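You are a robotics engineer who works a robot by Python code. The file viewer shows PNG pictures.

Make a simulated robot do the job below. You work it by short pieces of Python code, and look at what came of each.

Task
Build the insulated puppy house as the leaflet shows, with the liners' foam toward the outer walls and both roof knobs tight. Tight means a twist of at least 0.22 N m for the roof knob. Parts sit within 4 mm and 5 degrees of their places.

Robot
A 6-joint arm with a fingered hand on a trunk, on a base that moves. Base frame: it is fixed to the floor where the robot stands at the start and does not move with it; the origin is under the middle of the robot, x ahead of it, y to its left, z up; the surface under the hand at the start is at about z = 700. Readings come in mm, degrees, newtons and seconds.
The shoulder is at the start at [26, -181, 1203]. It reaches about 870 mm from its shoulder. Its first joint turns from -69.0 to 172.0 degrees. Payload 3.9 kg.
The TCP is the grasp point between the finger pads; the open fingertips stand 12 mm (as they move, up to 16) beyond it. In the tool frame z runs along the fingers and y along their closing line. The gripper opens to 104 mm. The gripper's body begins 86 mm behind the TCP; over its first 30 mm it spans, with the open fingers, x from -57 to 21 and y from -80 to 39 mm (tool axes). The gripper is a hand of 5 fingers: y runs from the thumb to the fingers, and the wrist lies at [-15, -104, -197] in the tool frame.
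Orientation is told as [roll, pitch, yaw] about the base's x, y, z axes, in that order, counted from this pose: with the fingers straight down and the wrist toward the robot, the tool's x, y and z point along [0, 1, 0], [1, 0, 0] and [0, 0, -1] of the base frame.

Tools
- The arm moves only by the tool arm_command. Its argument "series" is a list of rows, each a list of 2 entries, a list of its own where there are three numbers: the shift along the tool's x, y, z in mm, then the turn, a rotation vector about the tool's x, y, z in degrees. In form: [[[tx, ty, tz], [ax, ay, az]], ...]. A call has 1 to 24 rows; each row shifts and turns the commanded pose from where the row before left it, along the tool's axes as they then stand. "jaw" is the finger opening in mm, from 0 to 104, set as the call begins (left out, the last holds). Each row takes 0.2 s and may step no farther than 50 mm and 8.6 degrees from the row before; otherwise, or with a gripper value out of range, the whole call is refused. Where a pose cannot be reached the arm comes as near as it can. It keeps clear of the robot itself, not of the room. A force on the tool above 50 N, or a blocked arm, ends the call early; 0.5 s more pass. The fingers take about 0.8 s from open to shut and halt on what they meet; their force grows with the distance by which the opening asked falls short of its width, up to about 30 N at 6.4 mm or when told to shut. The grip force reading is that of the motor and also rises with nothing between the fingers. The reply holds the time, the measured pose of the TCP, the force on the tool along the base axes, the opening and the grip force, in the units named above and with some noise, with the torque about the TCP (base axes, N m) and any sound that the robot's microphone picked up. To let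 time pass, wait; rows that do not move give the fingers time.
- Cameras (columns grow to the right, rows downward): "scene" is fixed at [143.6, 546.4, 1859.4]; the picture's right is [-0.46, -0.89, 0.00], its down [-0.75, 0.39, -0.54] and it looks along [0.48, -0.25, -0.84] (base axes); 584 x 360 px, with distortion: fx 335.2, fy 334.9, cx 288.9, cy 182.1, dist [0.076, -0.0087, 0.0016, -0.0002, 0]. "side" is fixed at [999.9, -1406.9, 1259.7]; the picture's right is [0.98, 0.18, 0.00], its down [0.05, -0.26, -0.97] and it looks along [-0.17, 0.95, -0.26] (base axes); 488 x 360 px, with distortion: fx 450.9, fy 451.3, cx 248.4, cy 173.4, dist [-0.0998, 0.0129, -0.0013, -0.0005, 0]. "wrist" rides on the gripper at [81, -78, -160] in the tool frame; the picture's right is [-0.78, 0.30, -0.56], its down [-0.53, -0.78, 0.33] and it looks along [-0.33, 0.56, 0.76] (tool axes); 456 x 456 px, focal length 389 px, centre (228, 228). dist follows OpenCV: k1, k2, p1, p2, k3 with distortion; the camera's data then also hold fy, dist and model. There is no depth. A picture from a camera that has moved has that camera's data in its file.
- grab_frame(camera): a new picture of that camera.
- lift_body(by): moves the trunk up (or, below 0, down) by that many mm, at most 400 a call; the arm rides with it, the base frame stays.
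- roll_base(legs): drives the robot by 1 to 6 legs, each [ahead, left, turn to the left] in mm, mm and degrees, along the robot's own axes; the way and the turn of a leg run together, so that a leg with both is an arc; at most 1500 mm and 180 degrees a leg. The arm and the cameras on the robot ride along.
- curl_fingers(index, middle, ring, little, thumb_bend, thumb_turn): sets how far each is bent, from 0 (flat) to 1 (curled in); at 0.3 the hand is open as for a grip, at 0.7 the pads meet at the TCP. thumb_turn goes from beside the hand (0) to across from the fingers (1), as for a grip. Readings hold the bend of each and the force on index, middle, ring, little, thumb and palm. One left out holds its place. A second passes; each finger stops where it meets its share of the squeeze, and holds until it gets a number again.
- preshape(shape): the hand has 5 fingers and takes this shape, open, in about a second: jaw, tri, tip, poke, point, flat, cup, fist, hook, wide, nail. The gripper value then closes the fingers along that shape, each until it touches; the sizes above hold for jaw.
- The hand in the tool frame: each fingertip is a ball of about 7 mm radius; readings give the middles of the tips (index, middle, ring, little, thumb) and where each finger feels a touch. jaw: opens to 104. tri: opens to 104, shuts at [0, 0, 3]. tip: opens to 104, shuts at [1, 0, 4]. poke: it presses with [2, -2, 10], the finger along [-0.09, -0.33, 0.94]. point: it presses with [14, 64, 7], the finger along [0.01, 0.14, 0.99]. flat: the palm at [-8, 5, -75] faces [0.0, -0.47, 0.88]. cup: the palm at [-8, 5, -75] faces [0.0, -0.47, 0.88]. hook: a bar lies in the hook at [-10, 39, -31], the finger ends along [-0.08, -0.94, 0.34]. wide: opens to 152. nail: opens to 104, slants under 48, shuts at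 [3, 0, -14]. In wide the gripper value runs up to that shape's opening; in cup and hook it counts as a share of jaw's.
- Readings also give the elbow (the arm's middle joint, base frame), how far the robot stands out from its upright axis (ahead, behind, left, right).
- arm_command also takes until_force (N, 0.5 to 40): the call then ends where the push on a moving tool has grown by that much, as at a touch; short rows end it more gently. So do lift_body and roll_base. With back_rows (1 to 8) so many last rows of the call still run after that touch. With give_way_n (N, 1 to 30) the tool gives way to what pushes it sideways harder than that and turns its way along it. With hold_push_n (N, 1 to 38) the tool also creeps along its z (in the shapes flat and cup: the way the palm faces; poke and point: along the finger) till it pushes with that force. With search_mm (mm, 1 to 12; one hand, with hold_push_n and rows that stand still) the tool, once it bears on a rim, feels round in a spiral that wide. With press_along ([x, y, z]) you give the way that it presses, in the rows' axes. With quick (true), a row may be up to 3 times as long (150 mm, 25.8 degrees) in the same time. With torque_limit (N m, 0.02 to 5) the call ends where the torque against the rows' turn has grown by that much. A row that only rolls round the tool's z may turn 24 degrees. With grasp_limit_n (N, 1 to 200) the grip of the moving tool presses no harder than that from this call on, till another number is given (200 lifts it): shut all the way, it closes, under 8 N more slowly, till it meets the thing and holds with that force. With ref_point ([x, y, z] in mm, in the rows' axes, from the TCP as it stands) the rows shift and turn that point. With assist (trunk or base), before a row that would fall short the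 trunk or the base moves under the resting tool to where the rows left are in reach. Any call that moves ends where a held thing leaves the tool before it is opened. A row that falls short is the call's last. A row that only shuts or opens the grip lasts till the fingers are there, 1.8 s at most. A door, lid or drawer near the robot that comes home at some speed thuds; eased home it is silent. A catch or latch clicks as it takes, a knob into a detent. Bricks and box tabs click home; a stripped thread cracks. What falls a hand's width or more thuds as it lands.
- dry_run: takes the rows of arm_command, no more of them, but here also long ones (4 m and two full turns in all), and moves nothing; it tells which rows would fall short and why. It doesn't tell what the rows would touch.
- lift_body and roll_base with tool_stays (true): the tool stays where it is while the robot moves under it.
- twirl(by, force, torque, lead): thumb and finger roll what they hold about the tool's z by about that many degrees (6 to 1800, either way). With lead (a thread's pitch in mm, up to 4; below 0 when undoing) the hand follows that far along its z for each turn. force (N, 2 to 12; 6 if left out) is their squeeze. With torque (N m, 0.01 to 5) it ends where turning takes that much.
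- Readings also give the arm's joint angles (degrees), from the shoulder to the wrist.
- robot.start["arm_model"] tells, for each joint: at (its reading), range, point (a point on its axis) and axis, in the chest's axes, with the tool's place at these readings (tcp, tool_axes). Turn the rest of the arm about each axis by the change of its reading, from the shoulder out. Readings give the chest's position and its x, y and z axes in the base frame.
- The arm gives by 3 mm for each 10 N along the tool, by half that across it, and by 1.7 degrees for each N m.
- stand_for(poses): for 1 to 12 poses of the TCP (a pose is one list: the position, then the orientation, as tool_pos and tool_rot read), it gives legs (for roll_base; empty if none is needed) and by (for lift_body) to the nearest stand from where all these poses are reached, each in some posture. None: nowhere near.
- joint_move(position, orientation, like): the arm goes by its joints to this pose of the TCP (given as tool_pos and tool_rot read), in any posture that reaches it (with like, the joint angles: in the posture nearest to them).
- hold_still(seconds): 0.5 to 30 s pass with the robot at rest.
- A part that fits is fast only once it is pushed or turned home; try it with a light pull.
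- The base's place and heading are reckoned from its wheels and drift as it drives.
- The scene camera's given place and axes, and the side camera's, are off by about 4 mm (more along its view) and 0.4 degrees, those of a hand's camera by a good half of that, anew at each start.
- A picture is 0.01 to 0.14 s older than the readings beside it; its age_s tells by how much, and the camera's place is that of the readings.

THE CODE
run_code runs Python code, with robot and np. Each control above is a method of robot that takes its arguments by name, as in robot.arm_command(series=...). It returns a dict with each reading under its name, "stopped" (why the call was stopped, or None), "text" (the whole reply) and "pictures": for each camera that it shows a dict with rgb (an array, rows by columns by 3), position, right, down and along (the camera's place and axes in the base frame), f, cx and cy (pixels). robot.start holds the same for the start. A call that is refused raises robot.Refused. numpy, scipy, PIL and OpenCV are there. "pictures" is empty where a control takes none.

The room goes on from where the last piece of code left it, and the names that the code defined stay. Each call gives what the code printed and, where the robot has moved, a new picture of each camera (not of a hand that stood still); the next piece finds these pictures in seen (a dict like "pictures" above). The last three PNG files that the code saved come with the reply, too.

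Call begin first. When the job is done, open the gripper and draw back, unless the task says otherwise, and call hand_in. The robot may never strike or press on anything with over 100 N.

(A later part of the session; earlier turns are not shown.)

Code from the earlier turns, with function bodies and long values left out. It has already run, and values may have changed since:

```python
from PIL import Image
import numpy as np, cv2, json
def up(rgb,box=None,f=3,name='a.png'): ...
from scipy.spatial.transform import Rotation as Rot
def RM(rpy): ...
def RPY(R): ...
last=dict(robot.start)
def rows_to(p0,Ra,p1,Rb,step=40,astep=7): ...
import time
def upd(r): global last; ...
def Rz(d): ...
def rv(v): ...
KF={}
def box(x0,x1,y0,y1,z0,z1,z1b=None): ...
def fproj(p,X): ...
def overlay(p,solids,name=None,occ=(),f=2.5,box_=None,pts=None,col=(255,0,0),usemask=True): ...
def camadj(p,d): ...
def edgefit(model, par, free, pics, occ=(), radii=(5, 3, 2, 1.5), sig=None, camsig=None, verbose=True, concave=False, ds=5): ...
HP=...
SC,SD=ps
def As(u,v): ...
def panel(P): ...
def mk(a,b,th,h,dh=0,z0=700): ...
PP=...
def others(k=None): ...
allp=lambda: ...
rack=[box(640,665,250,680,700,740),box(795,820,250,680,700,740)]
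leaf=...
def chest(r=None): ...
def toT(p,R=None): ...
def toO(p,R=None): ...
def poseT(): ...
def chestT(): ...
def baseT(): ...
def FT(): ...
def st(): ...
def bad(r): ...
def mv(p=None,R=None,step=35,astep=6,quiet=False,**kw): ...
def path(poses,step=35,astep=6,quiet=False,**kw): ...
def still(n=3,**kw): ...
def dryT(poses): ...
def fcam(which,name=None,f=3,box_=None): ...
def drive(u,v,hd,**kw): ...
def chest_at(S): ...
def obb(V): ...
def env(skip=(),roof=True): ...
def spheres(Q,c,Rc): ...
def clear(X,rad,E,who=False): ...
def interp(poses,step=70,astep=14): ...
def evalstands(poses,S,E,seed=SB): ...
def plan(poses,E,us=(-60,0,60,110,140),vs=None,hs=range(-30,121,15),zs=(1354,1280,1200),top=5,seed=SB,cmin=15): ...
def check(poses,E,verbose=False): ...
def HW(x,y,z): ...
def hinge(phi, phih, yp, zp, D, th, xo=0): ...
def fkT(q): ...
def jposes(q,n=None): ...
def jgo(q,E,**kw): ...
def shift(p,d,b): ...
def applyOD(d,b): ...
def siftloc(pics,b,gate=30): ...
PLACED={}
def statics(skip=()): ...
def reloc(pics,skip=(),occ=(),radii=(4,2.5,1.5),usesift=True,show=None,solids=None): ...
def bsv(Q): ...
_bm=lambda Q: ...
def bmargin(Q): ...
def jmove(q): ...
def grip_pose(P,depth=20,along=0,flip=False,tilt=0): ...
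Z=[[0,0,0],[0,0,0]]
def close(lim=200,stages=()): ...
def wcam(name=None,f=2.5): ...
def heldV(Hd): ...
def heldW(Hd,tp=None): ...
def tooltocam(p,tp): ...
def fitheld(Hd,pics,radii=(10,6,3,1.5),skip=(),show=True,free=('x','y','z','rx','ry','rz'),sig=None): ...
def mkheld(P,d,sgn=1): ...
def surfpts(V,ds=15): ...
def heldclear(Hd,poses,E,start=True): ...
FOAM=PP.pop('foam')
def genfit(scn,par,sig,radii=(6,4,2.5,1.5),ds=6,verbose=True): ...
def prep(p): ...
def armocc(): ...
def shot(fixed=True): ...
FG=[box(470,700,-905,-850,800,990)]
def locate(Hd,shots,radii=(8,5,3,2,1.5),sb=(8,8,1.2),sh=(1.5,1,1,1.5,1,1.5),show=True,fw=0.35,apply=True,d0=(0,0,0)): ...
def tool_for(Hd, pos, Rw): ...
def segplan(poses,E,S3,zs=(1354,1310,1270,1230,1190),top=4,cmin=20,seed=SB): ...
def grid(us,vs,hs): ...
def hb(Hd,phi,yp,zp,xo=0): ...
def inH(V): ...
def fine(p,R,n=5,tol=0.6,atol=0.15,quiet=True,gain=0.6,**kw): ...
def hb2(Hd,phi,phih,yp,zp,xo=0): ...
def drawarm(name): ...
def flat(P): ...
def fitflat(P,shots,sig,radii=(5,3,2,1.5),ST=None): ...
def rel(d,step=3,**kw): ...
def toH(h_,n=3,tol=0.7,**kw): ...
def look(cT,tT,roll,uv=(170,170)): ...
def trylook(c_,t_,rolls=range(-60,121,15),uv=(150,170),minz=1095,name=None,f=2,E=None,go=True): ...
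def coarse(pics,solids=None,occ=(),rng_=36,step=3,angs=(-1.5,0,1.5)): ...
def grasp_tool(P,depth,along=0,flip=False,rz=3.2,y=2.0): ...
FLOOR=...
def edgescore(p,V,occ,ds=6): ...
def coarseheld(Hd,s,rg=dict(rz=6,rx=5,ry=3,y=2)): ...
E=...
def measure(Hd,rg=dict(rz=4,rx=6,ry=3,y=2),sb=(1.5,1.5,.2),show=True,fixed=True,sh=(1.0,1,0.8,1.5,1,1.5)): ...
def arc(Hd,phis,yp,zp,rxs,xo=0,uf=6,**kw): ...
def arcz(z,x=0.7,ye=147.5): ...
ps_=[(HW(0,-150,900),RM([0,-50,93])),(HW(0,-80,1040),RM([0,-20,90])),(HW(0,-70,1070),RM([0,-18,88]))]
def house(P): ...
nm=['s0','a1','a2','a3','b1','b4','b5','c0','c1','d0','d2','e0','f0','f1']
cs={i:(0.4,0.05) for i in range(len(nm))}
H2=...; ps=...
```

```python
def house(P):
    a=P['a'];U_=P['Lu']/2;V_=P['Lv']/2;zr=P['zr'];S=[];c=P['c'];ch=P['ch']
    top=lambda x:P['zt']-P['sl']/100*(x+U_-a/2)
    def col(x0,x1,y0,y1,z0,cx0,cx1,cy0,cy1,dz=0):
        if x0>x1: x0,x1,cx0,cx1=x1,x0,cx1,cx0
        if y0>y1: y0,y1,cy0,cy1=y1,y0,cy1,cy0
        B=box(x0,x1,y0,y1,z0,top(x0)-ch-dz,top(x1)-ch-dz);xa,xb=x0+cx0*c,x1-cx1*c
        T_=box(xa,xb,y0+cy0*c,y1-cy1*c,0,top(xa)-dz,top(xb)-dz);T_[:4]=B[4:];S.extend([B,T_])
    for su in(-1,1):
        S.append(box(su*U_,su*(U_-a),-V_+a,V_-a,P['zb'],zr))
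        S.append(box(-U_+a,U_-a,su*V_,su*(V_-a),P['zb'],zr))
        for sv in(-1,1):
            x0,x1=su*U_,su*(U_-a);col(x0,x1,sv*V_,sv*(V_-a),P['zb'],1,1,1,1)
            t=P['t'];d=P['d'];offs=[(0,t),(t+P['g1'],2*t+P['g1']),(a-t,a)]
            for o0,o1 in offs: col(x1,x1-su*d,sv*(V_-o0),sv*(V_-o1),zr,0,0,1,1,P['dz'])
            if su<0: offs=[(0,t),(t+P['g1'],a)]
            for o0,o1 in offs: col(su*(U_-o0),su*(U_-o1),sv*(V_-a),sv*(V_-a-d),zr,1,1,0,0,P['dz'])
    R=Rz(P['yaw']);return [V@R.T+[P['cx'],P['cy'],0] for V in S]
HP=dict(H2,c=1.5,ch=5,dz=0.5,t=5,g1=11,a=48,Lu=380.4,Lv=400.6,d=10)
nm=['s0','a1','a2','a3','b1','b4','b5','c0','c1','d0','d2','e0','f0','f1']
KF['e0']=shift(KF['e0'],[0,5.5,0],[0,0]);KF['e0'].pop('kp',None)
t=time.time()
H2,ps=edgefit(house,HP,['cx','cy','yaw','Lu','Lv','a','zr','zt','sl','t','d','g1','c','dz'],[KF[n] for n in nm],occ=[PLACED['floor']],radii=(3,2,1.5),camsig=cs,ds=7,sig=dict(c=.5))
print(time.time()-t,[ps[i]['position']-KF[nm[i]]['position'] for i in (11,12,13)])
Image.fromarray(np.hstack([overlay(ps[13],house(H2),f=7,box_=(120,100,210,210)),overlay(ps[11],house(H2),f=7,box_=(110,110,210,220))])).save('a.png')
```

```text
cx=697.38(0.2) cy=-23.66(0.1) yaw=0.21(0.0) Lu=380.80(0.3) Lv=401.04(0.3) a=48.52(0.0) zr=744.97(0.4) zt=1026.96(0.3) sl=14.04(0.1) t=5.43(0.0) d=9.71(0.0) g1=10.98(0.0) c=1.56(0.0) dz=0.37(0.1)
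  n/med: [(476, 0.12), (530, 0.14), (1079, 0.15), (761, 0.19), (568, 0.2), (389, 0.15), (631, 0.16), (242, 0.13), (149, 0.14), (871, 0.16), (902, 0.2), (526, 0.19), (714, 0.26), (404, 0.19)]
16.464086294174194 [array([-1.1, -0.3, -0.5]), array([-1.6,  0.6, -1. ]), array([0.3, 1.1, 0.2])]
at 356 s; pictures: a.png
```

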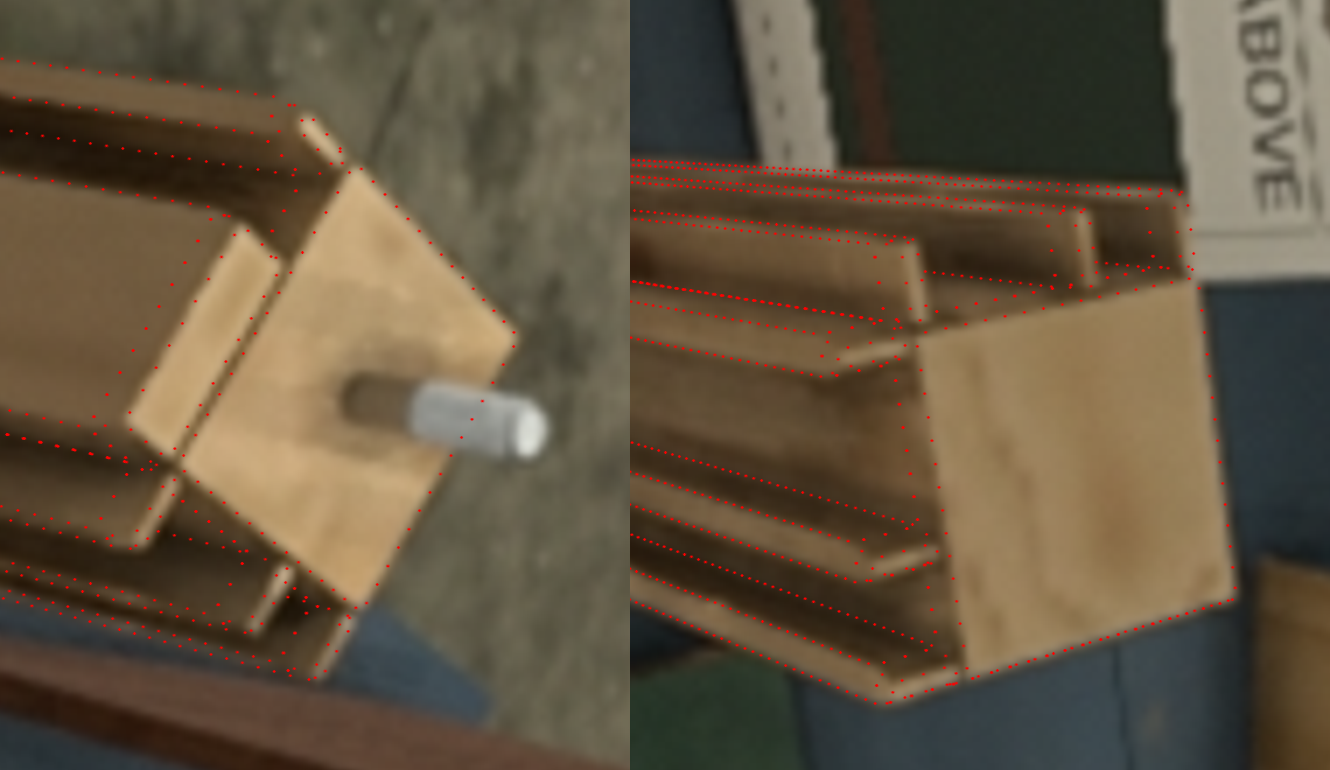

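```python
HP=H2;_hc={}
_house=house
def house(P):
    k=tuple(sorted(P.items()))
    if k not in _hc:
        if len(_hc)>50: _hc.clear()
        _hc[k]=_house(P)
    return _hc[k]
ALL0=allp()+[panel(FOAM)[0],panel(FLOOR)[0]]
_,ps=edgefit(lambda P:house(HP)+ALL0,dict(a=0),['a'],[SC,SD],occ=rack+leaf+FG,radii=(2,1.5),camsig={0:(4,.3),1:(4,.3)},ds=8)
print(ps[0]['position']-SC['position'],ps[1]['position']-SD['position']);SC,SD=ps
SLOT=dict(linL=(0,168.05,90),linR=(0,-168.05,-90),linBk=(157.9,0,0),wallL=(0,189.6,-90),wallR=(0,-189.6,-90),wallBk=(179.5,0,0),door=(-179.5,0,0))
def slotpose(Hd,slot,zb,dx=0,dy=0,tilt=0,lean=0):
    # tool pose that puts the middle of the held panel's bottom edge at height zb in the slot; dx along tool x, dy along tool y
    x,y,yaw=SLOT[slot];R0_=RM([0,0,yaw+HP['yaw']]);Rw=R0_@rv([lean,tilt,0]);b=HW(x,y,zb)+R0_@np.array([dx,dy,0.])
    return tool_for(Hd,b-Rw@np.array([0,0,Hd['h']-Hd['d']]),Rw)
gp,gR=grasp_tool(PP['linB'],20,along=-3.6,flip=True);print(gp,RPY(gR))
E=env(['linB'])
print('pick');plan([(gp+[0,0,60],gR),(gp,gR),(gp+[0,0,290],gR),(gp+[-60,0,340],gR)],E,us=(140,160),zs=(1354,1310),vs=range(-600,-100,30),hs=range(35,100,5),top=4)
H_=mkheld(dict(L=281,th=20,h=255.5,dh=39),20);H_['rz']=3.5
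seq=[slotpose(H_,'linL',z) for z in (1045,900,745)]
print('place');segplan(seq,E,grid((80,120,155),range(-600,0,40),range(45,110,8)),top=2,zs=(1354,1310,1270))
```

```text
a=0.00(20.0)
  n/med: [(3090, 0.18), (2259, 0.32)]
[ 0.2  3.8 -2.7] [ 4.1  3.8 -6.8]
[1042.3 -426.   935.9] [ 0.   0.  -5.3]
pick
  stand [ 160. -360.   60. 1310.] margin 12 clear 128 qend [  57.   68.    0.   69.   24. -103.   27.]
  stand [ 160. -390.   60. 1310.] margin 11 clear 128 qend [  63.   61.    0.   67.   16. -104.   25.]
  stand [ 160. -420.   65. 1310.] margin 11 clear 128 qend [  54.   69.    0.   71.   25. -104.   32.]
  stand [ 160. -480.   70. 1310.] margin 10 clear 128 qend [  54.   69.    0.   70.   22. -105.   35.]
place
[ 155. -480.  101.] score 21
    z 1354   20/112    22/73  
    z 1310   17/86     30/29  
    z 1270  -99/243    24/-3  
[ 155. -320.   53.] score 21
    z 1354   20/133     9/89  
    z 1310   14/104    22/47  
    z 1270    1/84     20/7
at 356 s; pictures: none, as the robot has not moved
```

```python
E=env()
ps_=[([730,-120,1230],RM([0,0,70])),([860,-380,1230],RM([0,0,15]))]
if check(ps_,E) and path(ps_):
    drive(158,-355,60);upd(robot.lift_body(by=-30))
    ps_=[([900,-330,1170],RM([0,8,28]))]
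    if check(ps_,E): path(ps_)
    upd(robot.hold_still(seconds=0.6));w,=coarse([wcam()]);w,=reloc([w],show='a.png')
```

```text
check: margin -6 err 0.3 clear 132 ('post-1-1', 3) qend [ 15.  82.   0. 103.  53. -90.  60.]
at 356 s; pictures: none, as the robot has not moved
```

```python
QD=[58,42,0,66,18,-95,12];print(fkT(QD)[0],RPY(fkT(QD)[1]))
if jgo(QD,E):
    drive(158,-355,60);upd(robot.lift_body(by=-30))
    upd(robot.hold_still(seconds=0.6));w,=coarse([wcam()]);w,=reloc([w],show='a.png')
```

```text
[ 908.9 -281.9 1210.1] [-0.1  2.9 31.1]
check: margin 20 err 0.0 clear 157 ('post-1-1', 3) qend [ 58.  42.   0.  66.  18. -95.  12.]
T pos [ 910.5 -282.3 1208.6] rot [ 0.   2.8 30.7] F [-0.2 -0.6 -0.2] M [-0.02, -0.01, 0.02] open 98.5 grip 0.0 ff [0.0, 0.1, 0.0, 0.0, 0.1, 0.0] q [ 58  42   0  67  18 -95  13] stop None
T pos [ 944.7 -197.4 1209. ] rot [-0.2  2.9 24.4] F [-0.1  0.2  0.3] M [-0.02, -0.01, 0.06] open 98.5 grip 0.0 ff [0.1, 0.0, 0.0, 0.0, 0.1, 0.0] q [ 58  42   0  67  18 -95  12] stop None
base [ 157.8 -359.2   60. ]
coarse [(207, [0.0, 0.0, 0.0]), (189, [0.0, 3.0, 0.0])] median 30
sift [-0.6, 2.43, -0.08] n 273 inl 249
x=-1.28(0.7) y=2.30(1.1) a=-0.05(0.1)
  n/med: [(174, 0.2)]
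base [ 156.6 -357.    60. ]
at 366 s; pictures: scene, wrist, side, a.png
```

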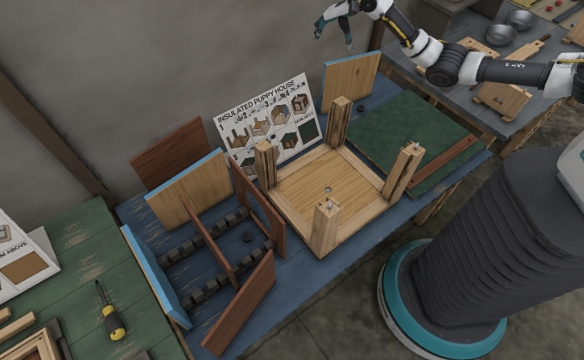

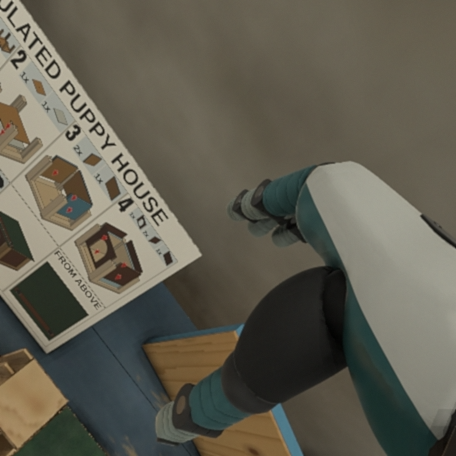

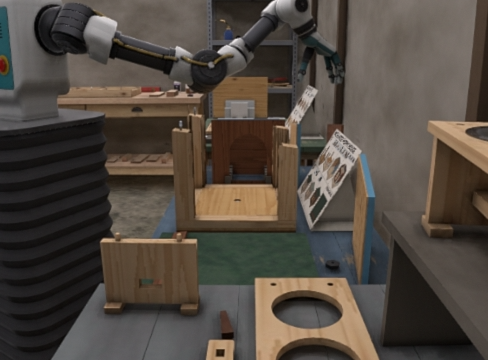

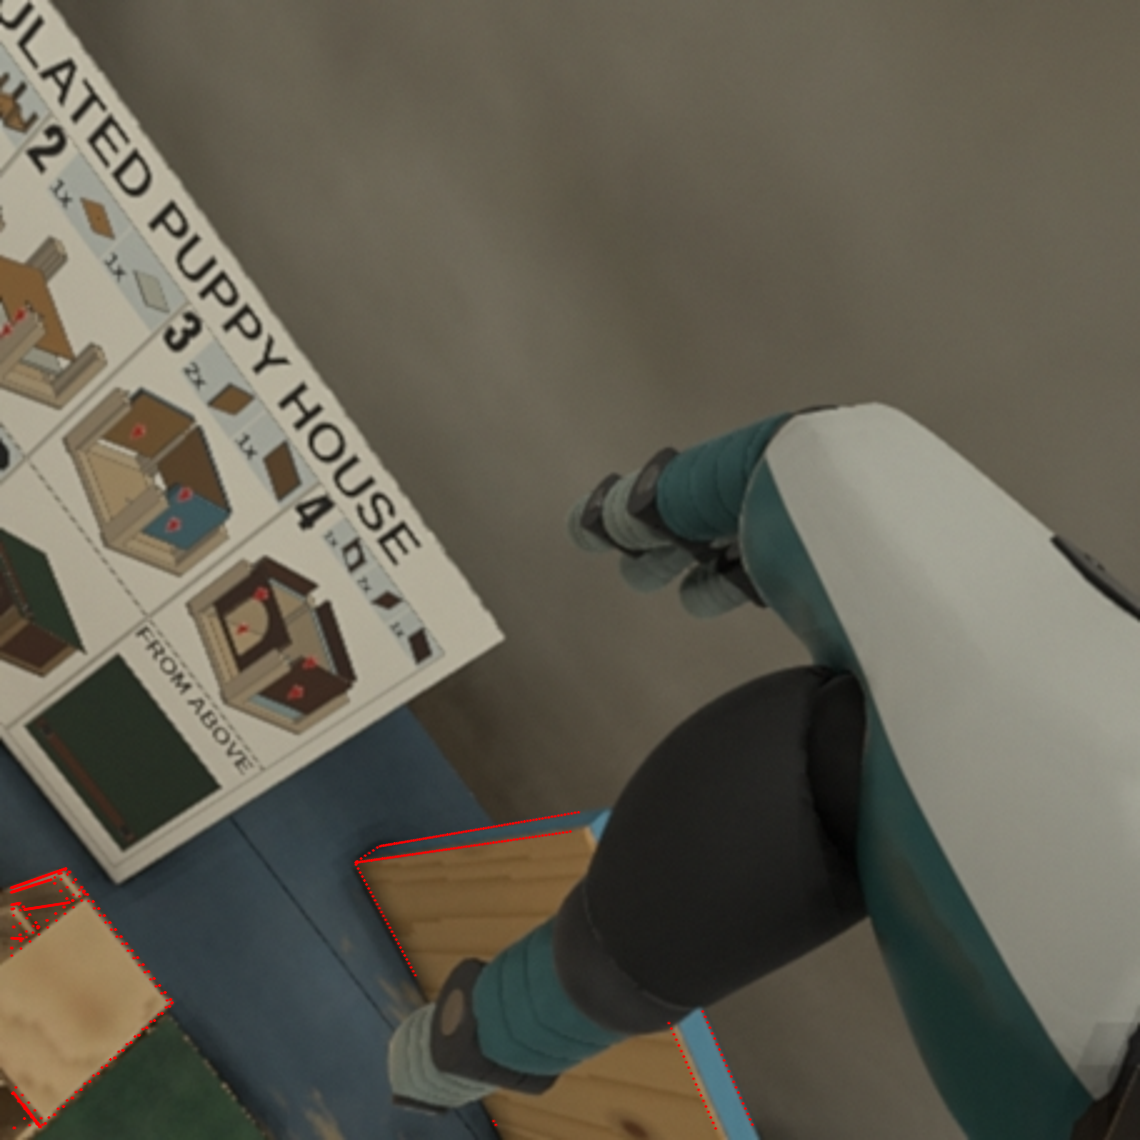

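```python
HELD={}
def approach(k,depth,flip,rz,y,jaw,h_=55,refit=True):
    P=PP[k];al=-P['L']*P['dh']/(12*P['h']);gp,gR=grasp_tool(P,depth,al,flip,rz,y);E=env([k])
    ps_=[(gp+[0,0,h_+40],gR),(gp+[0,0,h_],gR),(gp,gR)]
    if not check(ps_,E): return None
    if not path(ps_[:2],jaw=jaw,quiet=True): return None
    upd(robot.hold_still(seconds=0.6));w=wcam()
    if refit:
        P,_=edgefit(panel,P,['cx','cy','yaw','lean','z0'],[w],occ=statics([k])+rack+leaf,radii=(6,3,1.5),sig=dict(cx=2,cy=2,yaw=.5,lean=.2,z0=1));PP[k]=P
    overlay(w,statics(),'b.png',occ=rack+leaf,f=2)
    return grasp_tool(P,depth,al,flip,rz,y)+(al,)
def take(k,gp,gR,al,depth,flip,rz,y,lim,dims):
    P=PP[k];th=dims['th']
    if not mv(gp,gR,step=10,until_force=3,quiet=True): return None
    fine(gp,gR,n=3,tol=1,atol=.4);st();close(lim,(th+16,th+8))
    sg=-1 if flip else 1
    Hd=mkheld(dims,depth+dims['dh']*al/dims['L'],sg);Hd.update(rz=rz,y=y,x=-al*sg)
    HELD[k]=PP.pop(k);rel([0,0,12],until_force=12);return Hd
DL=dict(L=281.5,th=20,h=255.5,dh=39)
g_=approach('linB',20,True,3.5,2,52)
if g_: 
    HD=take('linB',*g_,20,True,3.5,2,20,DL);print(HD)
    HD=measure(HD,rg=dict(rz=5,rx=4,ry=3,y=2),sb=(.5,.5,.05))
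```

```text
check: margin 8 err 0.0 clear 128 ('post-1-1', 3) qend [ 41.  52.   0.  26.  21. -48.  27.]
cx=1045.14(0.1) cy=-429.37(0.8) yaw=-98.44(0.0) lean=-0.12(0.0) z0=699.37(0.7)
  n/med: [(120, 0.11)]
T pos [1045.1 -425.2  935.8] rot [ 0.   0.  -5.1] F [ 0.6 -0.4  0.1] M [-0.02, 0.02, -0.02] open 51.7 grip 0.1 ff [0.0, 0.0, 0.0, 0.0, 0.0, 0.0] q [ 51  51   0  14  17 -43  22] stop None
   | out of reach, approached as far as the arm can: row 6 (row 6: the arm is stretched; short by 4.0 mm and 0.0 degrees)
None
Traceback (most recent call last):
  File "code75", line 3, in measure
    s=shot(fixed);Hd=coarseheld(Hd,s,rg);Hd=locate(Hd,[s],sb=sb,radii=(4,2.5,1.5),show=show,sh=sh);print(inH(heldW(Hd))[:4]);return Hd
                     ~~~~~~~~~~^^^^^^^^^
  File "code72", line 16, in coarseheld
    fs=[edgescore(s['w'],W(Hd),ST)]+([edgescore(s['sc'],W(Hd),ST+s['arm']),edgescore(s['sd'],W(Hd),ST+s['arm']+FG)] if 'sc' in s else [])
                         ~^^^^
  File "code72", line 15, in <lambda>
    p,R=s['tp'];ST=statics()+leaf;W=lambda q:heldV(q)@R.T+p
                                             ~~~~~^^^
  File "code42", line 8, in heldV
    V=box(-Hd['L']/2,Hd['L']/2,-Hd['th']/2,Hd['th']/2,0,Hd['h']+Hd['dh']/2,Hd['h']-Hd['dh']/2);V[:,2]=Hd['h']-Hd['d']-V[:,2]
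           ~~^^^^^
TypeError: 'NoneType' object is not subscriptable
at 373 s; pictures: scene, wrist, side, b.png
```

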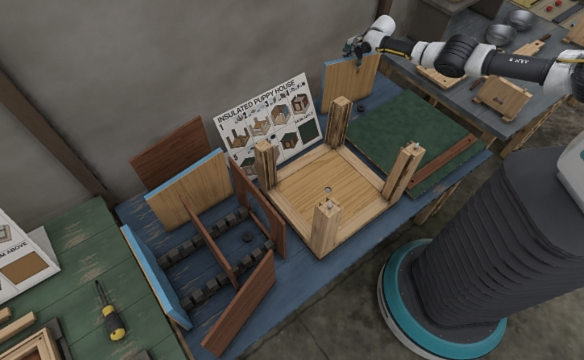

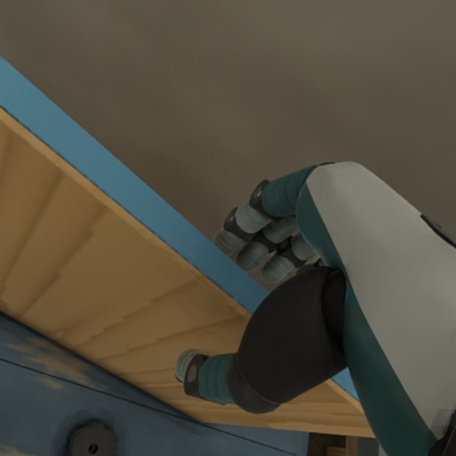

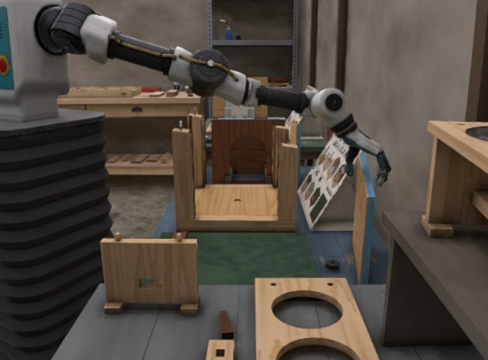

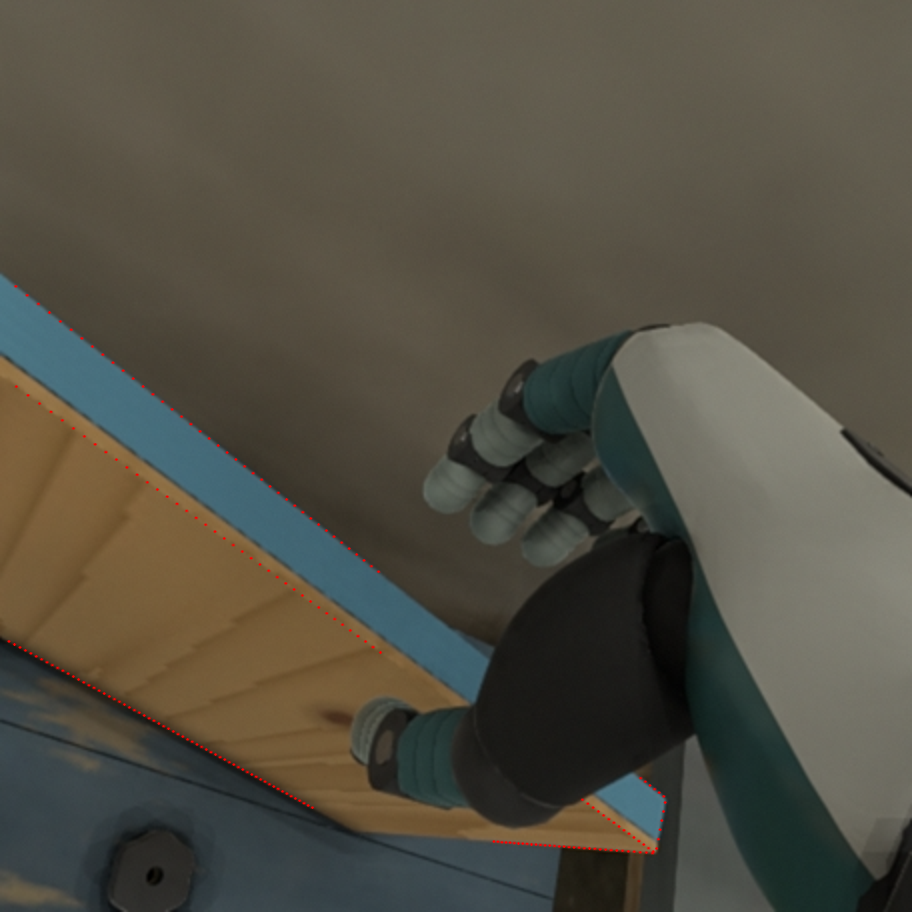

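```python
rel([-3,0,25],step=8)
upd(robot.lift_body(by=-35,tool_stays=True,until_force=4));st()
HD=take('linB',*g_,20,True,3.5,2,20,DL);print(HD)
if HD: HD=measure(HD,rg=dict(rz=5,rx=4,ry=3,y=2),sb=(.5,.5,.05))
```

```text
H [ 342.8 -401.9  961.5] rot [ 0.1  0.  -4.9] F [-0.1  0.1  0.2] M [0.01, -0.03, 0.03] op 51.7 ff [0.0, 0.0, 0.0, 0.0, 0.0, 0.0] 
T pos [1041.4 -425.1  961.8] rot [ 0.1  0.  -4.9] F [ 0.1 -1.  -0.2] M [0.02, -0.0, 0.03] open 51.7 grip 0.0 ff [0.1, 0.1, 0.0, 0.0, 0.1, 0.1] q [ 32  58   0  45  28 -60  33] stop None
T pos [1042.7 -425.6  934.6] rot [ 0.   0.1 -4.3] F [ 0.3  0.7 -0.4] M [-0.01, 0.01, -0.01] open 51.7 grip 0.0 ff [0.1, 0.0, 0.0, 0.1, 0.1, 0.1] q [ 35  56   0  38  26 -56  30] stop None
   | mean force: [-0.19, 0.34, 0.18]
T pos [1042.8 -425.6  934.9] rot [ 0.   0.1 -4.3] F [ 0.2 -0.7 -0.2] M [0.04, 0.03, 0.1] open 13.2 grip 20.0 ff [9.8, 5.0, 3.8, 0.2, 18.7, 0.0] q [ 35  56   0  38  26 -56  30] stop None
   | mean force: [-0.01, -0.18, 0.47]
   | touch: [[5.9, 8.9, 3.3], [-10.3, 6.6, 3.1], [-26.9, 5.0, 0.5], -, [0.3, -12.3, 2.2]]
[[4.7, 13.8, 4.1], [-10.1, 11.6, 2.8], [-28.4, 10.0, 0.7], [-41.6, 10.2, -12.4], [1.3, -17.4, 2.3]]
H [ 344.9 -403.7  946.7] rot [ 0.1  0.1 -4.5] F [-0.1 -0.1 -2.2] M [-0.01, -0.01, -0.03] op 12.7 ff [10.5, 4.4, 3.4, 0.0, 18.3, 0.0] 
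{'L': 281.5, 'th': 20, 'h': 255.5, 'dh': -39, 'd': np.float64(19.50195921996013), 'x': np.float64(-3.594832809774959), 'y': 2, 'z': 0, 'rx': 0, 'ry': 0, 'rz': 3.5}
coarse held {'rz': np.float64(7.5), 'rx': np.float64(1.0), 'ry': np.float64(-0.5), 'y': np.float64(0.0)}
bx=-0.38(0.4) by=0.01(0.5) ba=-0.01(0.0) x=-2.69(0.7) y=-0.30(0.3) z=0.88(0.5) rx=0.14(0.1) ry=-1.10(0.1) rz=8.81(0.1)
  n/med: [(103, 0.12), (186, 0.39), (188, 0.83)]
base [ 156.2 -356.9   60. ]
[[ 299.6 -544.9  712.4]
 [ 365.6 -271.3  707.4]
 [ 385.  -276.   707.3]
 [ 319.  -549.6  712.4]]
at 387 s; pictures: scene, wrist, side, a.png
```

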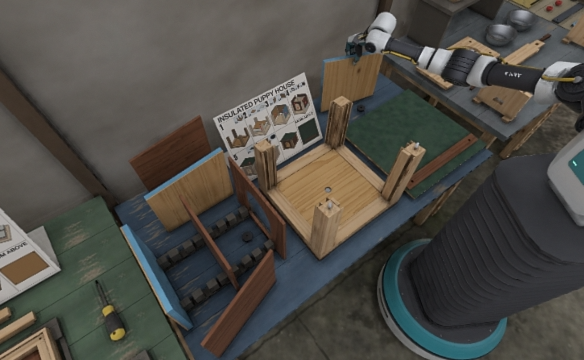

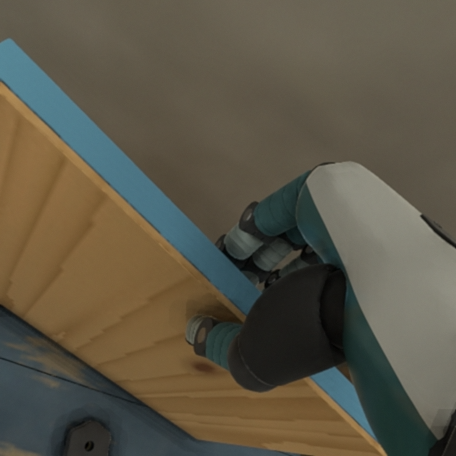

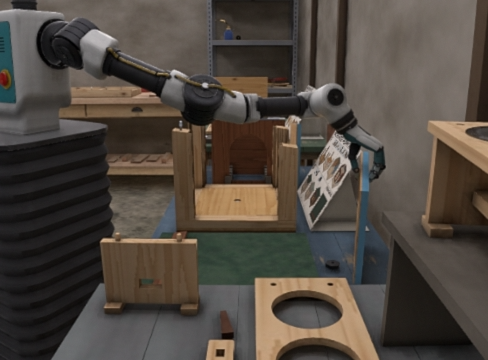

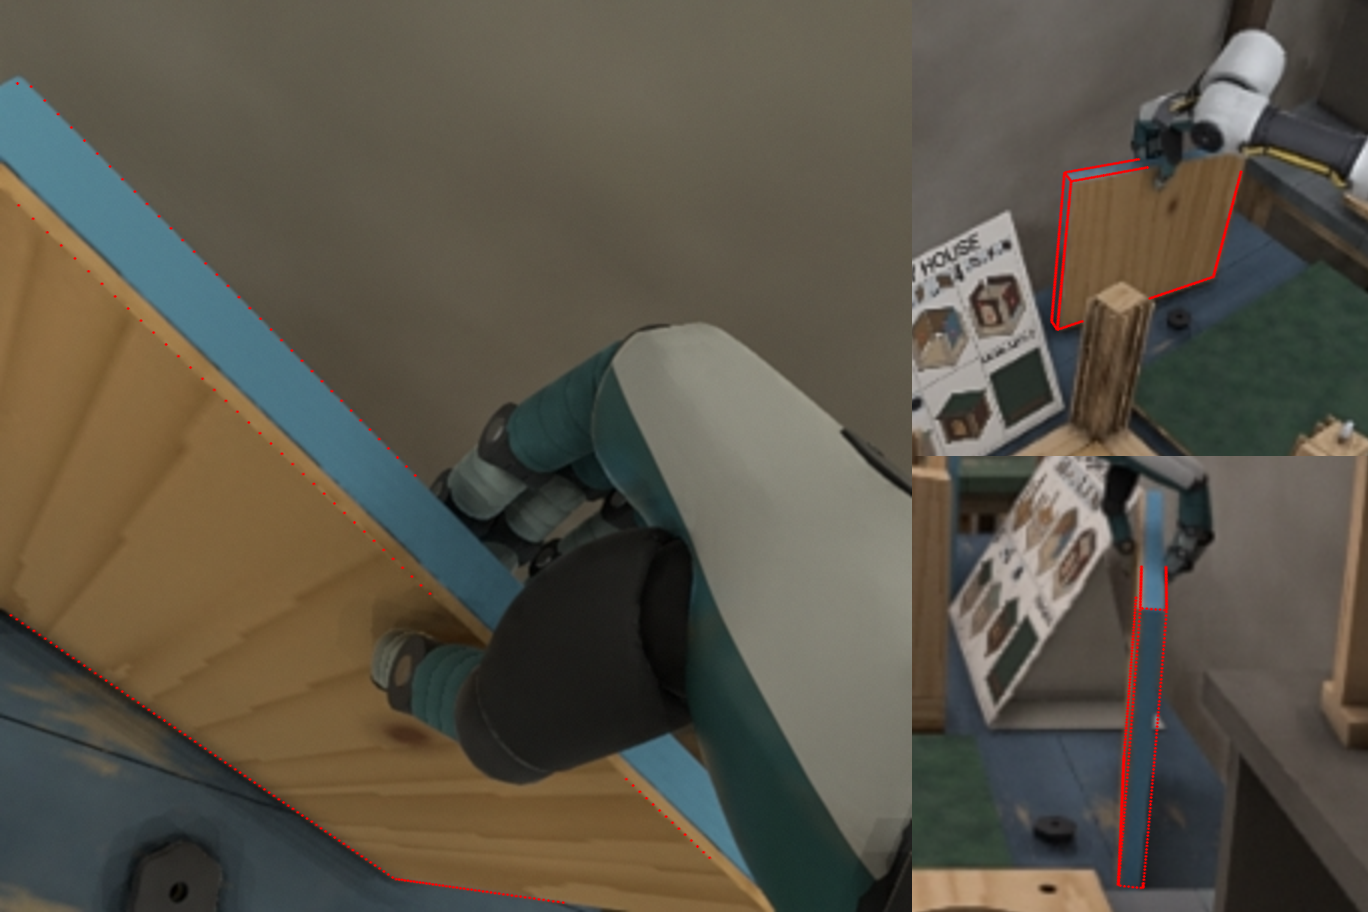

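```python
E=env();upd(robot.lift_body(by=62,until_force=6));st()
p,R=poseT()
ps_=[([p[0]-10,p[1],1240],R),([980,-330,1275],RM([0,0,15])),([830,-60,1280],RM([0,0,62])),slotpose(HD,'linL',1045,dx=-8,dy=-10)]
heldclear(HD,ps_,E);check(ps_,E,True)
```

```text
T pos [1043.9 -425.2 1008. ] rot [ 0.1  0.1 -4.5] F [-0.3  0.5 -2.3] M [-0.01, -0.02, 0.01] open 12.3 grip 19.8 ff [10.0, 5.7, 3.8, 0.1, 19.6, 0.1] q [ 36  56   0  39  25 -57  30] stop None
   | touch: [[6.7, 8.1, 3.2], [-11.2, 7.4, 2.8], [-27.7, 5.5, 1.2], -, [-0.6, -11.9, 3.1]]
held clear [('post-11', 0), ('post1-1', 54), ('post11', 61), ('table', 68)]
[1043.9 -425.2 1008. ] [ 0.1  0.1 -4.5] [ 35.  56.   0.  40.  25. -58.  30.] 0 126 ('wall', 14)
[1042.2 -425.2 1046.7] [ 0.1  0.1 -4.5] [ 33.  59.   0.  47.  28. -64.  32.] 0 128 ('wall', 14)
[1040.5 -425.2 1085.3] [ 0.1  0.1 -4.5] [ 34.  62.   0.  51.  29. -69.  32.] 0 130 ('wall', 14)
[1038.9 -425.2 1124. ] [ 0.1  0.1 -4.5] [ 37.  63.   0.  54.  29. -74.  31.] 0 131 ('wall', 14)
[1037.2 -425.2 1162.7] [ 0.1  0.1 -4.5] [ 43.  64.   0.  54.  26. -79.  28.] 0 133 ('wall', 14)
[1035.5 -425.2 1201.3] [ 0.1  0.1 -4.5] [ 52.  62.   0.  52.  21. -83.  24.] 0 135 ('wall', 14)
[1033.9 -425.2 1240. ] [ 0.1  0.1 -4.5] [ 64.  60.   0.  48.  13. -86.  19.] 0 136 ('wall', 14)
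[1015.9 -393.5 1251.7] [0.1 0.1 2. ] [ 59.  60.   0.  57.  19. -91.  18.] 0 152 ('wall', 14)
[ 998.  -361.7 1263.3] [0.  0.  8.5] [ 58.  59.   0.  63.  23. -95.  16.] 0 168 ('wall', 14)
[ 980. -330. 1275.] [ 0.  0. 15.] [ 59.  57.   0.  67.  25. -98.  13.] 0 185 ('wall', 14)
[ 961.2 -296.2 1275.6] [ 0.   0.  20.9] [  58.   55.    0.   72.   27. -100.   12.] 0 202 ('wall', 14)
[ 942.5 -262.5 1276.2] [ 0.   0.  26.8] [  58.   52.    0.   75.   28. -102.   10.] 0 204 ('post-1-1', 3)
[ 923.8 -228.8 1276.9] [ 0.   0.  32.6] [  59.   49.    0.   77.   28. -103.    8.] 0 187 ('post-1-1', 3)
[ 905.  -195.  1277.5] [ 0.   0.  38.5] [  61.   45.    0.   78.   28. -105.    5.] 0 171 ('post-1-1', 3)
[ 886.2 -161.2 1278.1] [ 0.   0.  44.4] [  62.   40.    0.   78.   27. -106.    2.] 0 157 ('post-1-1', 3)
[ 867.5 -127.5 1278.8] [ 0.   0.  50.2] [  64.   36.    0.   77.   27. -106.   -2.] 0 147 ('post-1-1', 3)
[ 848.8  -93.8 1279.4] [ 0.   0.  56.1] [  66.   32.    0.   75.   26. -107.   -6.] 0 142 ('post-1-1', 3)
[ 830.  -60. 1280.] [ 0.  0. 62.] [  69.   27.    0.   73.   25. -106.   -9.] 0 144 ('post-1-1', 3)
[ 808.7  -27.6 1280.3] [ 0.2  0.  68.2] [  71.   23.    0.   70.   25. -106.  -13.] 0 149 ('post-1-1', 3)
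[ 787.4    4.8 1280.6] [ 0.4  0.  74.3] [  73.   19.    0.   66.   25. -105.  -17.] 0 160 ('post-1-1', 3)
[ 766.1   37.1 1281. ] [ 0.6 -0.  80.5] [  76.   16.    0.   61.   25. -104.  -21.] 0 174 ('post-1-1', 3)
[ 744.7   69.5 1281.3] [ 0.7 -0.1 86.7] [  79.   12.    0.   53.   25. -101.  -26.] 0 194 ('post-1-1', 3)
[ 723.4  101.9 1281.6] [ 0.9 -0.1 92.9] [ 85.   9.   0.  42.  25. -97. -31.] 0 224 ('post-1-1', 3)
[ 702.1  134.3 1281.9] [ 1.1 -0.2 99. ] [ 95.   6.   0.  19.  25. -88. -39.] 2 277 ('post-1-1', 1)
check: margin -1 err 1.8 clear 126 ('wall', 14) qend [ 95.   6.   0.  19.  25. -88. -39.]
at 391 s; pictures: scene, wrist, side
```

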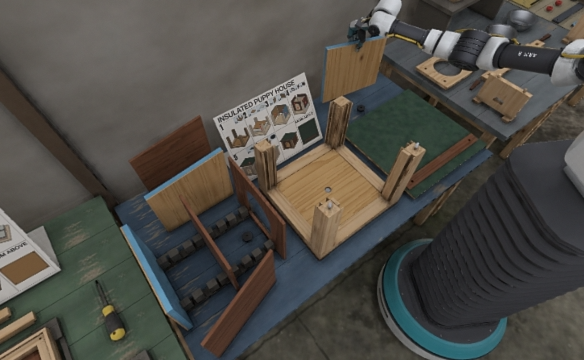

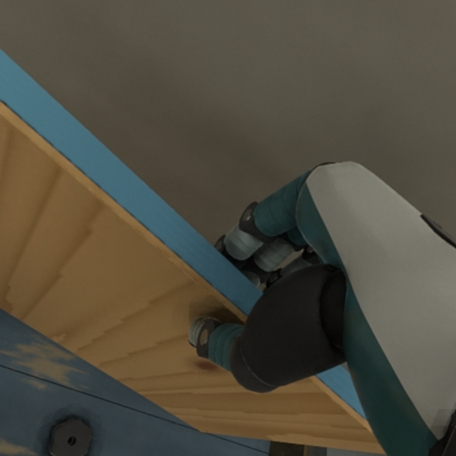

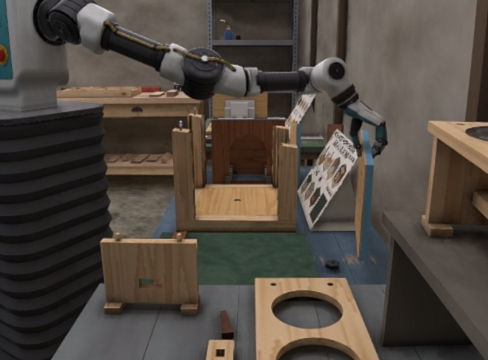

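```python
_env=env
def env(skip=(),roof=True):
    E=_env(skip,roof);cx,cy=HP['cx'],HP['cy']
    for sv in(-1,1):
        E['post-1%d'%sv]=obb(box(cx-190,cx-132,cy+sv*200,cy+sv*142,700,1030));E['stud%d'%sv]=obb(box(cx-172,cx-160,cy+sv*182,cy+sv*170,700,1060))
    for k,V in PLACED.items():
        if k not in skip and k!='floor': E['P'+k]=obb(V)
    return E
E=env()
if path(ps_[:3],step=25):
    drive(158,-315,63);still(2)
    ps_=[slotpose(HD,'linL',1055,dx=-20,dy=-25)];heldclear(HD,ps_,E)
    if check(ps_,E): path(ps_,step=20);still(3)
    s=shot();s['w'],=coarse([s['w']],occ=[heldW(HD)],rng_=18);HD=measure(HD,sb=(3,3,.6))
```

```text
T pos [ 830.8  -58.7 1280.6] rot [-0.2  0.1 62. ] F [-1.3 -0.5 -2.6] M [0.0, 0.0, 0.04] open 12.5 grip 20.2 ff [10.3, 5.0, 3.2, 0.0, 18.4, 0.1] q [  69   28    0   72   25 -106  -10] stop None
   | touch: [[6.5, 7.6, 3.9], [-11.4, 5.4, 3.3], [-26.9, 4.9, 0.4], -, [-0.8, -13.6, 3.2]]
T pos [ 816.2   17.4 1280.7] rot [-0.1  0.2 65. ] F [ 0.4 -0.4 -2.9] M [-0.0, -0.01, 0.04] open 13.1 grip 20.4 ff [11.3, 4.6, 3.4, 0.0, 19.1, 0.0] q [  69   27    0   72   25 -106  -10] stop None
   | touch: [[6.0, 8.3, 3.5], [-9.8, 5.8, 2.5], [-27.3, 4.7, 1.3], -, [-1.2, -13.2, 3.1]]
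base [ 159.  -316.1   63.2]
T pos [ 816.    17.1 1281. ] rot [-0.1  0.2 65. ] F [-0.4  0.  -2. ] M [0.04, -0.01, -0.01] open 13.1 grip 19.7 ff [11.3, 4.5, 3.3, 0.0, 19.0, 0.1] q [  69   28    0   72   25 -106  -10] stop None
   | mean force: [-0.17, 0.07, -2.05]
   | touch: [[6.1, 8.4, 4.0], [-10.2, 6.0, 2.4], [-26.6, 5.1, 2.0], -, [-1.6, -13.4, 2.5]]
held clear [('post-11', 27), ('stud1', 42), ('post11', 70), ('leaf', 119)]
check: margin 7 err 0.0 clear 149 ('stud-1', 3) qend [  79.   15.    0.   57.   33. -108.  -31.]
T pos [ 716.2  118.8 1292.1] rot [ 1.  -0.2 98.7] F [ 0.   0.2 -2. ] M [-0.02, 0.02, -0.05] open 13.1 grip 20.3 ff [11.1, 4.5, 3.3, 0.0, 19.0, 0.0] q [  79   15    0   58   33 -108  -31] stop None
   | touch: [[5.0, 8.8, 3.9], [-10.5, 6.2, 3.1], [-27.3, 6.0, 0.9], -, [-0.9, -13.1, 3.1]]
T pos [ 716.1  119.  1291.6] rot [ 1.1 -0.3 99.2] F [ 0.5 -0.2 -1.7] M [-0.01, 0.02, 0.0] open 13.1 grip 19.9 ff [11.0, 4.5, 3.2, 0.0, 18.8, 0.1] q [  79   15    0   57   33 -108  -32] stop None
   | mean force: [0.04, -0.13, -2.21]
   | touch: [[7.0, 7.7, 3.9], [-10.3, 6.5, 3.3], [-27.6, 5.0, 0.7], -, [-1.3, -12.8, 3.2]]
coarse [(491, [0.0, 3.0, 0.0]), (483, [0.0, 0.0, 0.0])] median 228
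coarse held {'rz': np.float64(5.3), 'rx': np.float64(-0.9), 'ry': np.float64(-0.1), 'y': np.float64(0.7)}
bx=-1.89(0.7) by=0.81(0.8) ba=-0.18(0.1) x=-4.11(0.6) y=-0.24(0.2) z=-0.36(0.4) rx=-1.01(0.0) ry=-0.67(0.1) rz=5.63(0.1)
  n/med: [(964, 0.25), (231, 0.33), (140, 0.29)]
base [ 157.2 -312.3   63. ]
[[ 161.6  147.7 1054.5]
 [-119.5  132.3 1057. ]
 [-120.6  152.3 1057.4]
 [ 160.5  167.7 1054.9]]
at 404 s; pictures: scene, wrist, side, a.png
```

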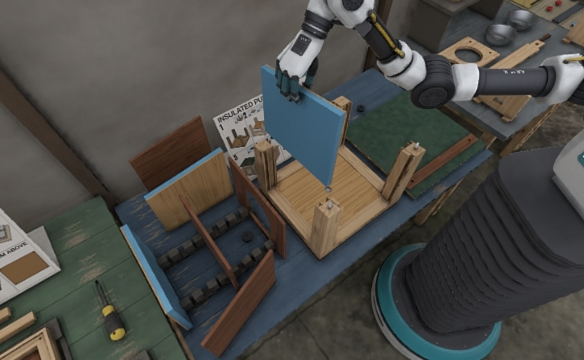

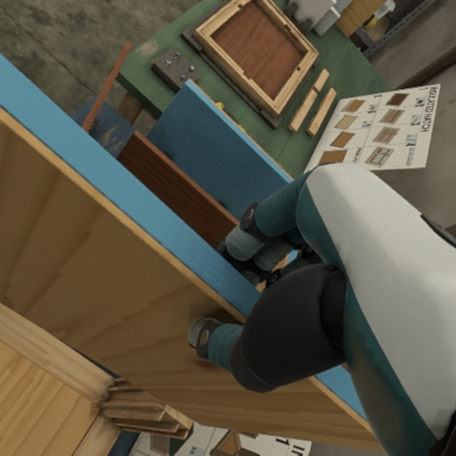

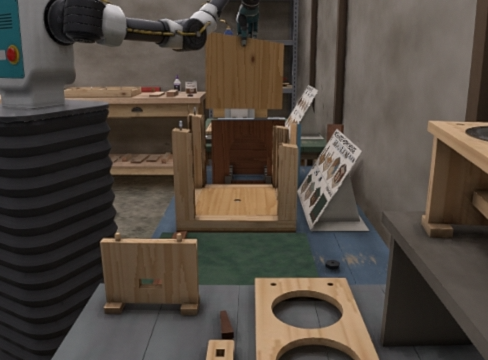

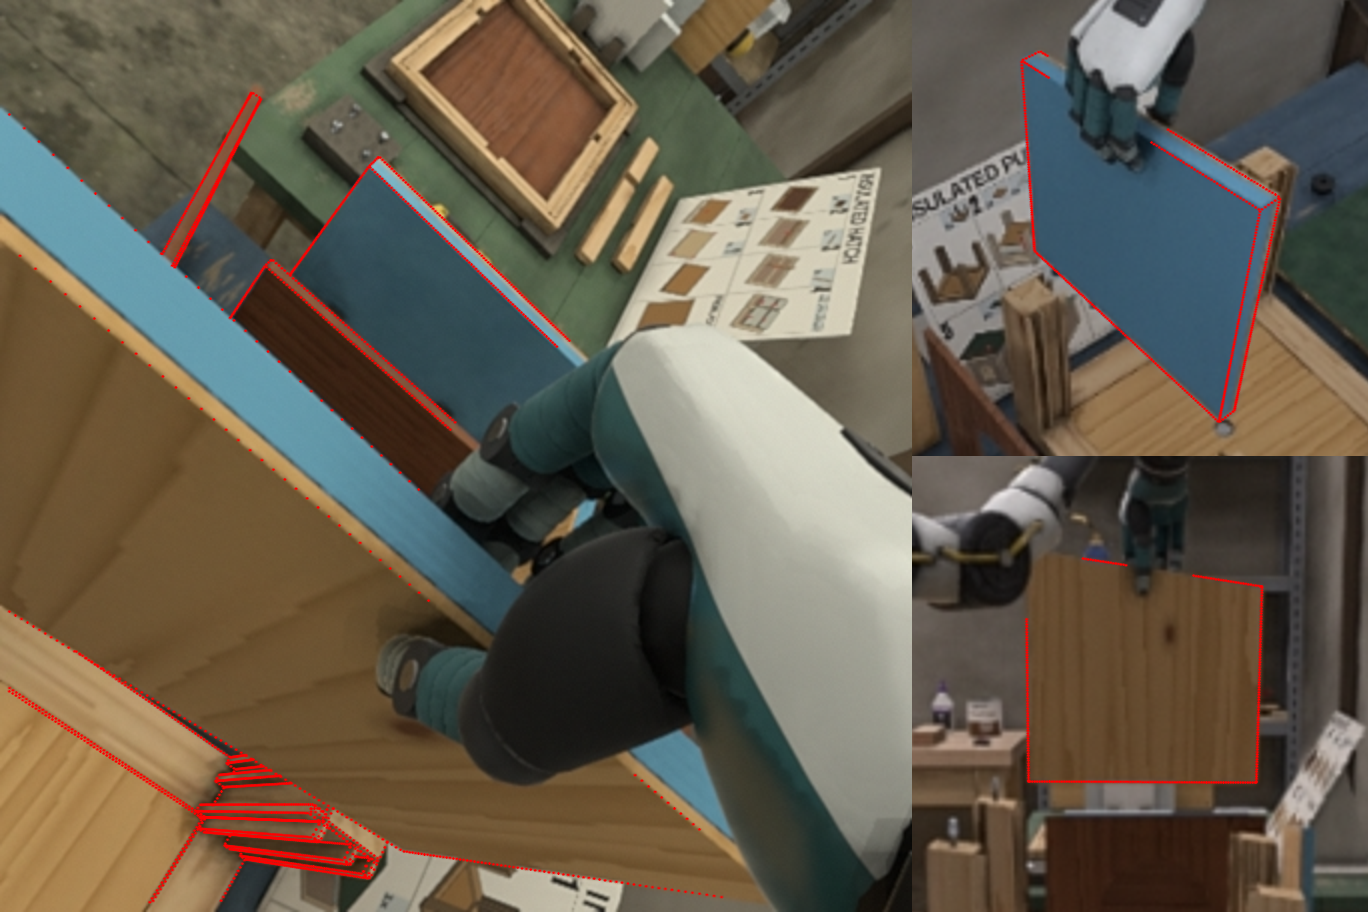

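```python
def sloterr(Hd,slot):
    x,y,yaw=SLOT[slot];R0_=RM([0,0,yaw+HP['yaw']]);V=heldW(Hd);o=HW(x,y,0)
    a=((V[0]+V[3])/2-o)@R0_;b=((V[1]+V[2])/2-o)@R0_;t_=((V[4:].mean(0))-o)@R0_;m=(a+b)/2
    e=dict(along=m[0],ym=a[1],yp=b[1],zm=-a[2],zp=-b[2],topy=t_[1])
    print('  slot:',' '.join('%s=%.1f'%kv for kv in e.items()));return e
def meas(Hd,slot,show=True,rg=dict(rz=3,rx=2.5,ry=2,y=1),sb=(1,1,.15)):
    s=shot();Hd=coarseheld(Hd,s,rg);Hd=locate(Hd,[s],sb=sb,radii=(3,2,1.5),show=show,sh=(.8,1,.6,1.5,1,1.5));return Hd,sloterr(Hd,slot)
def nudge(p,R,gain=0.85,**kw):
    pa,Ra=poseT();w=Rot.from_matrix(Ra.T@R).as_rotvec(degrees=True);g_=1 if np.linalg.norm(p-pa)>8 else gain
    r=upd(robot.arm_command(series=rows_to(pa,Ra,pa+(p-pa)*g_,Ra@rv(w*g_),5,1.0)[:21]+[Z]*3,**kw))
    if bad(r): st()
    return not bad(r)
def align(Hd,slot,zb,n=5,tol=0.9,dx=0,dy=0,tilt=0):
    for i in range(n):
        if not nudge(*slotpose(Hd,slot,zb,dx,dy,tilt),until_force=4): break
        Hd,e=meas(Hd,slot)
        if max(abs(e['along']-dx),abs(e['ym']-dy),abs(e['yp']-dy))<tol and abs((e['zm']+e['zp'])/2-zb)<2.5: break
    return Hd,e
print(check([slotpose(HD,'linL',1036),slotpose(HD,'linL',900)],E))
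mv(*slotpose(HD,'linL',1045,dx=-10),step=10,quiet=True)
HD,e=align(HD,'linL',1033)
```

```text
check: margin 7 err 0.0 clear 90 ('stud-1', 2) qend [ 59.  12.   0.  66.  30. -96. -30.]
True
coarse held {'rz': np.float64(5.6), 'rx': np.float64(-1.0), 'ry': np.float64(-1.2), 'y': np.float64(-1.2)}
bx=-0.99(0.6) by=-0.62(0.6) ba=0.09(0.0) x=-5.04(0.5) y=-1.81(0.2) z=-0.18(0.3) rx=-1.27(0.0) ry=-0.67(0.1) rz=5.66(0.1)
  n/med: [(979, 0.28), (228, 0.31), (164, 0.27)]
base [ 156.2 -312.9   63.1]
  slot: along=-0.3 ym=-0.8 yp=-0.8 zm=1033.1 zp=1032.6 topy=-1.9
at 407 s; pictures: scene, wrist, side, a.png
```

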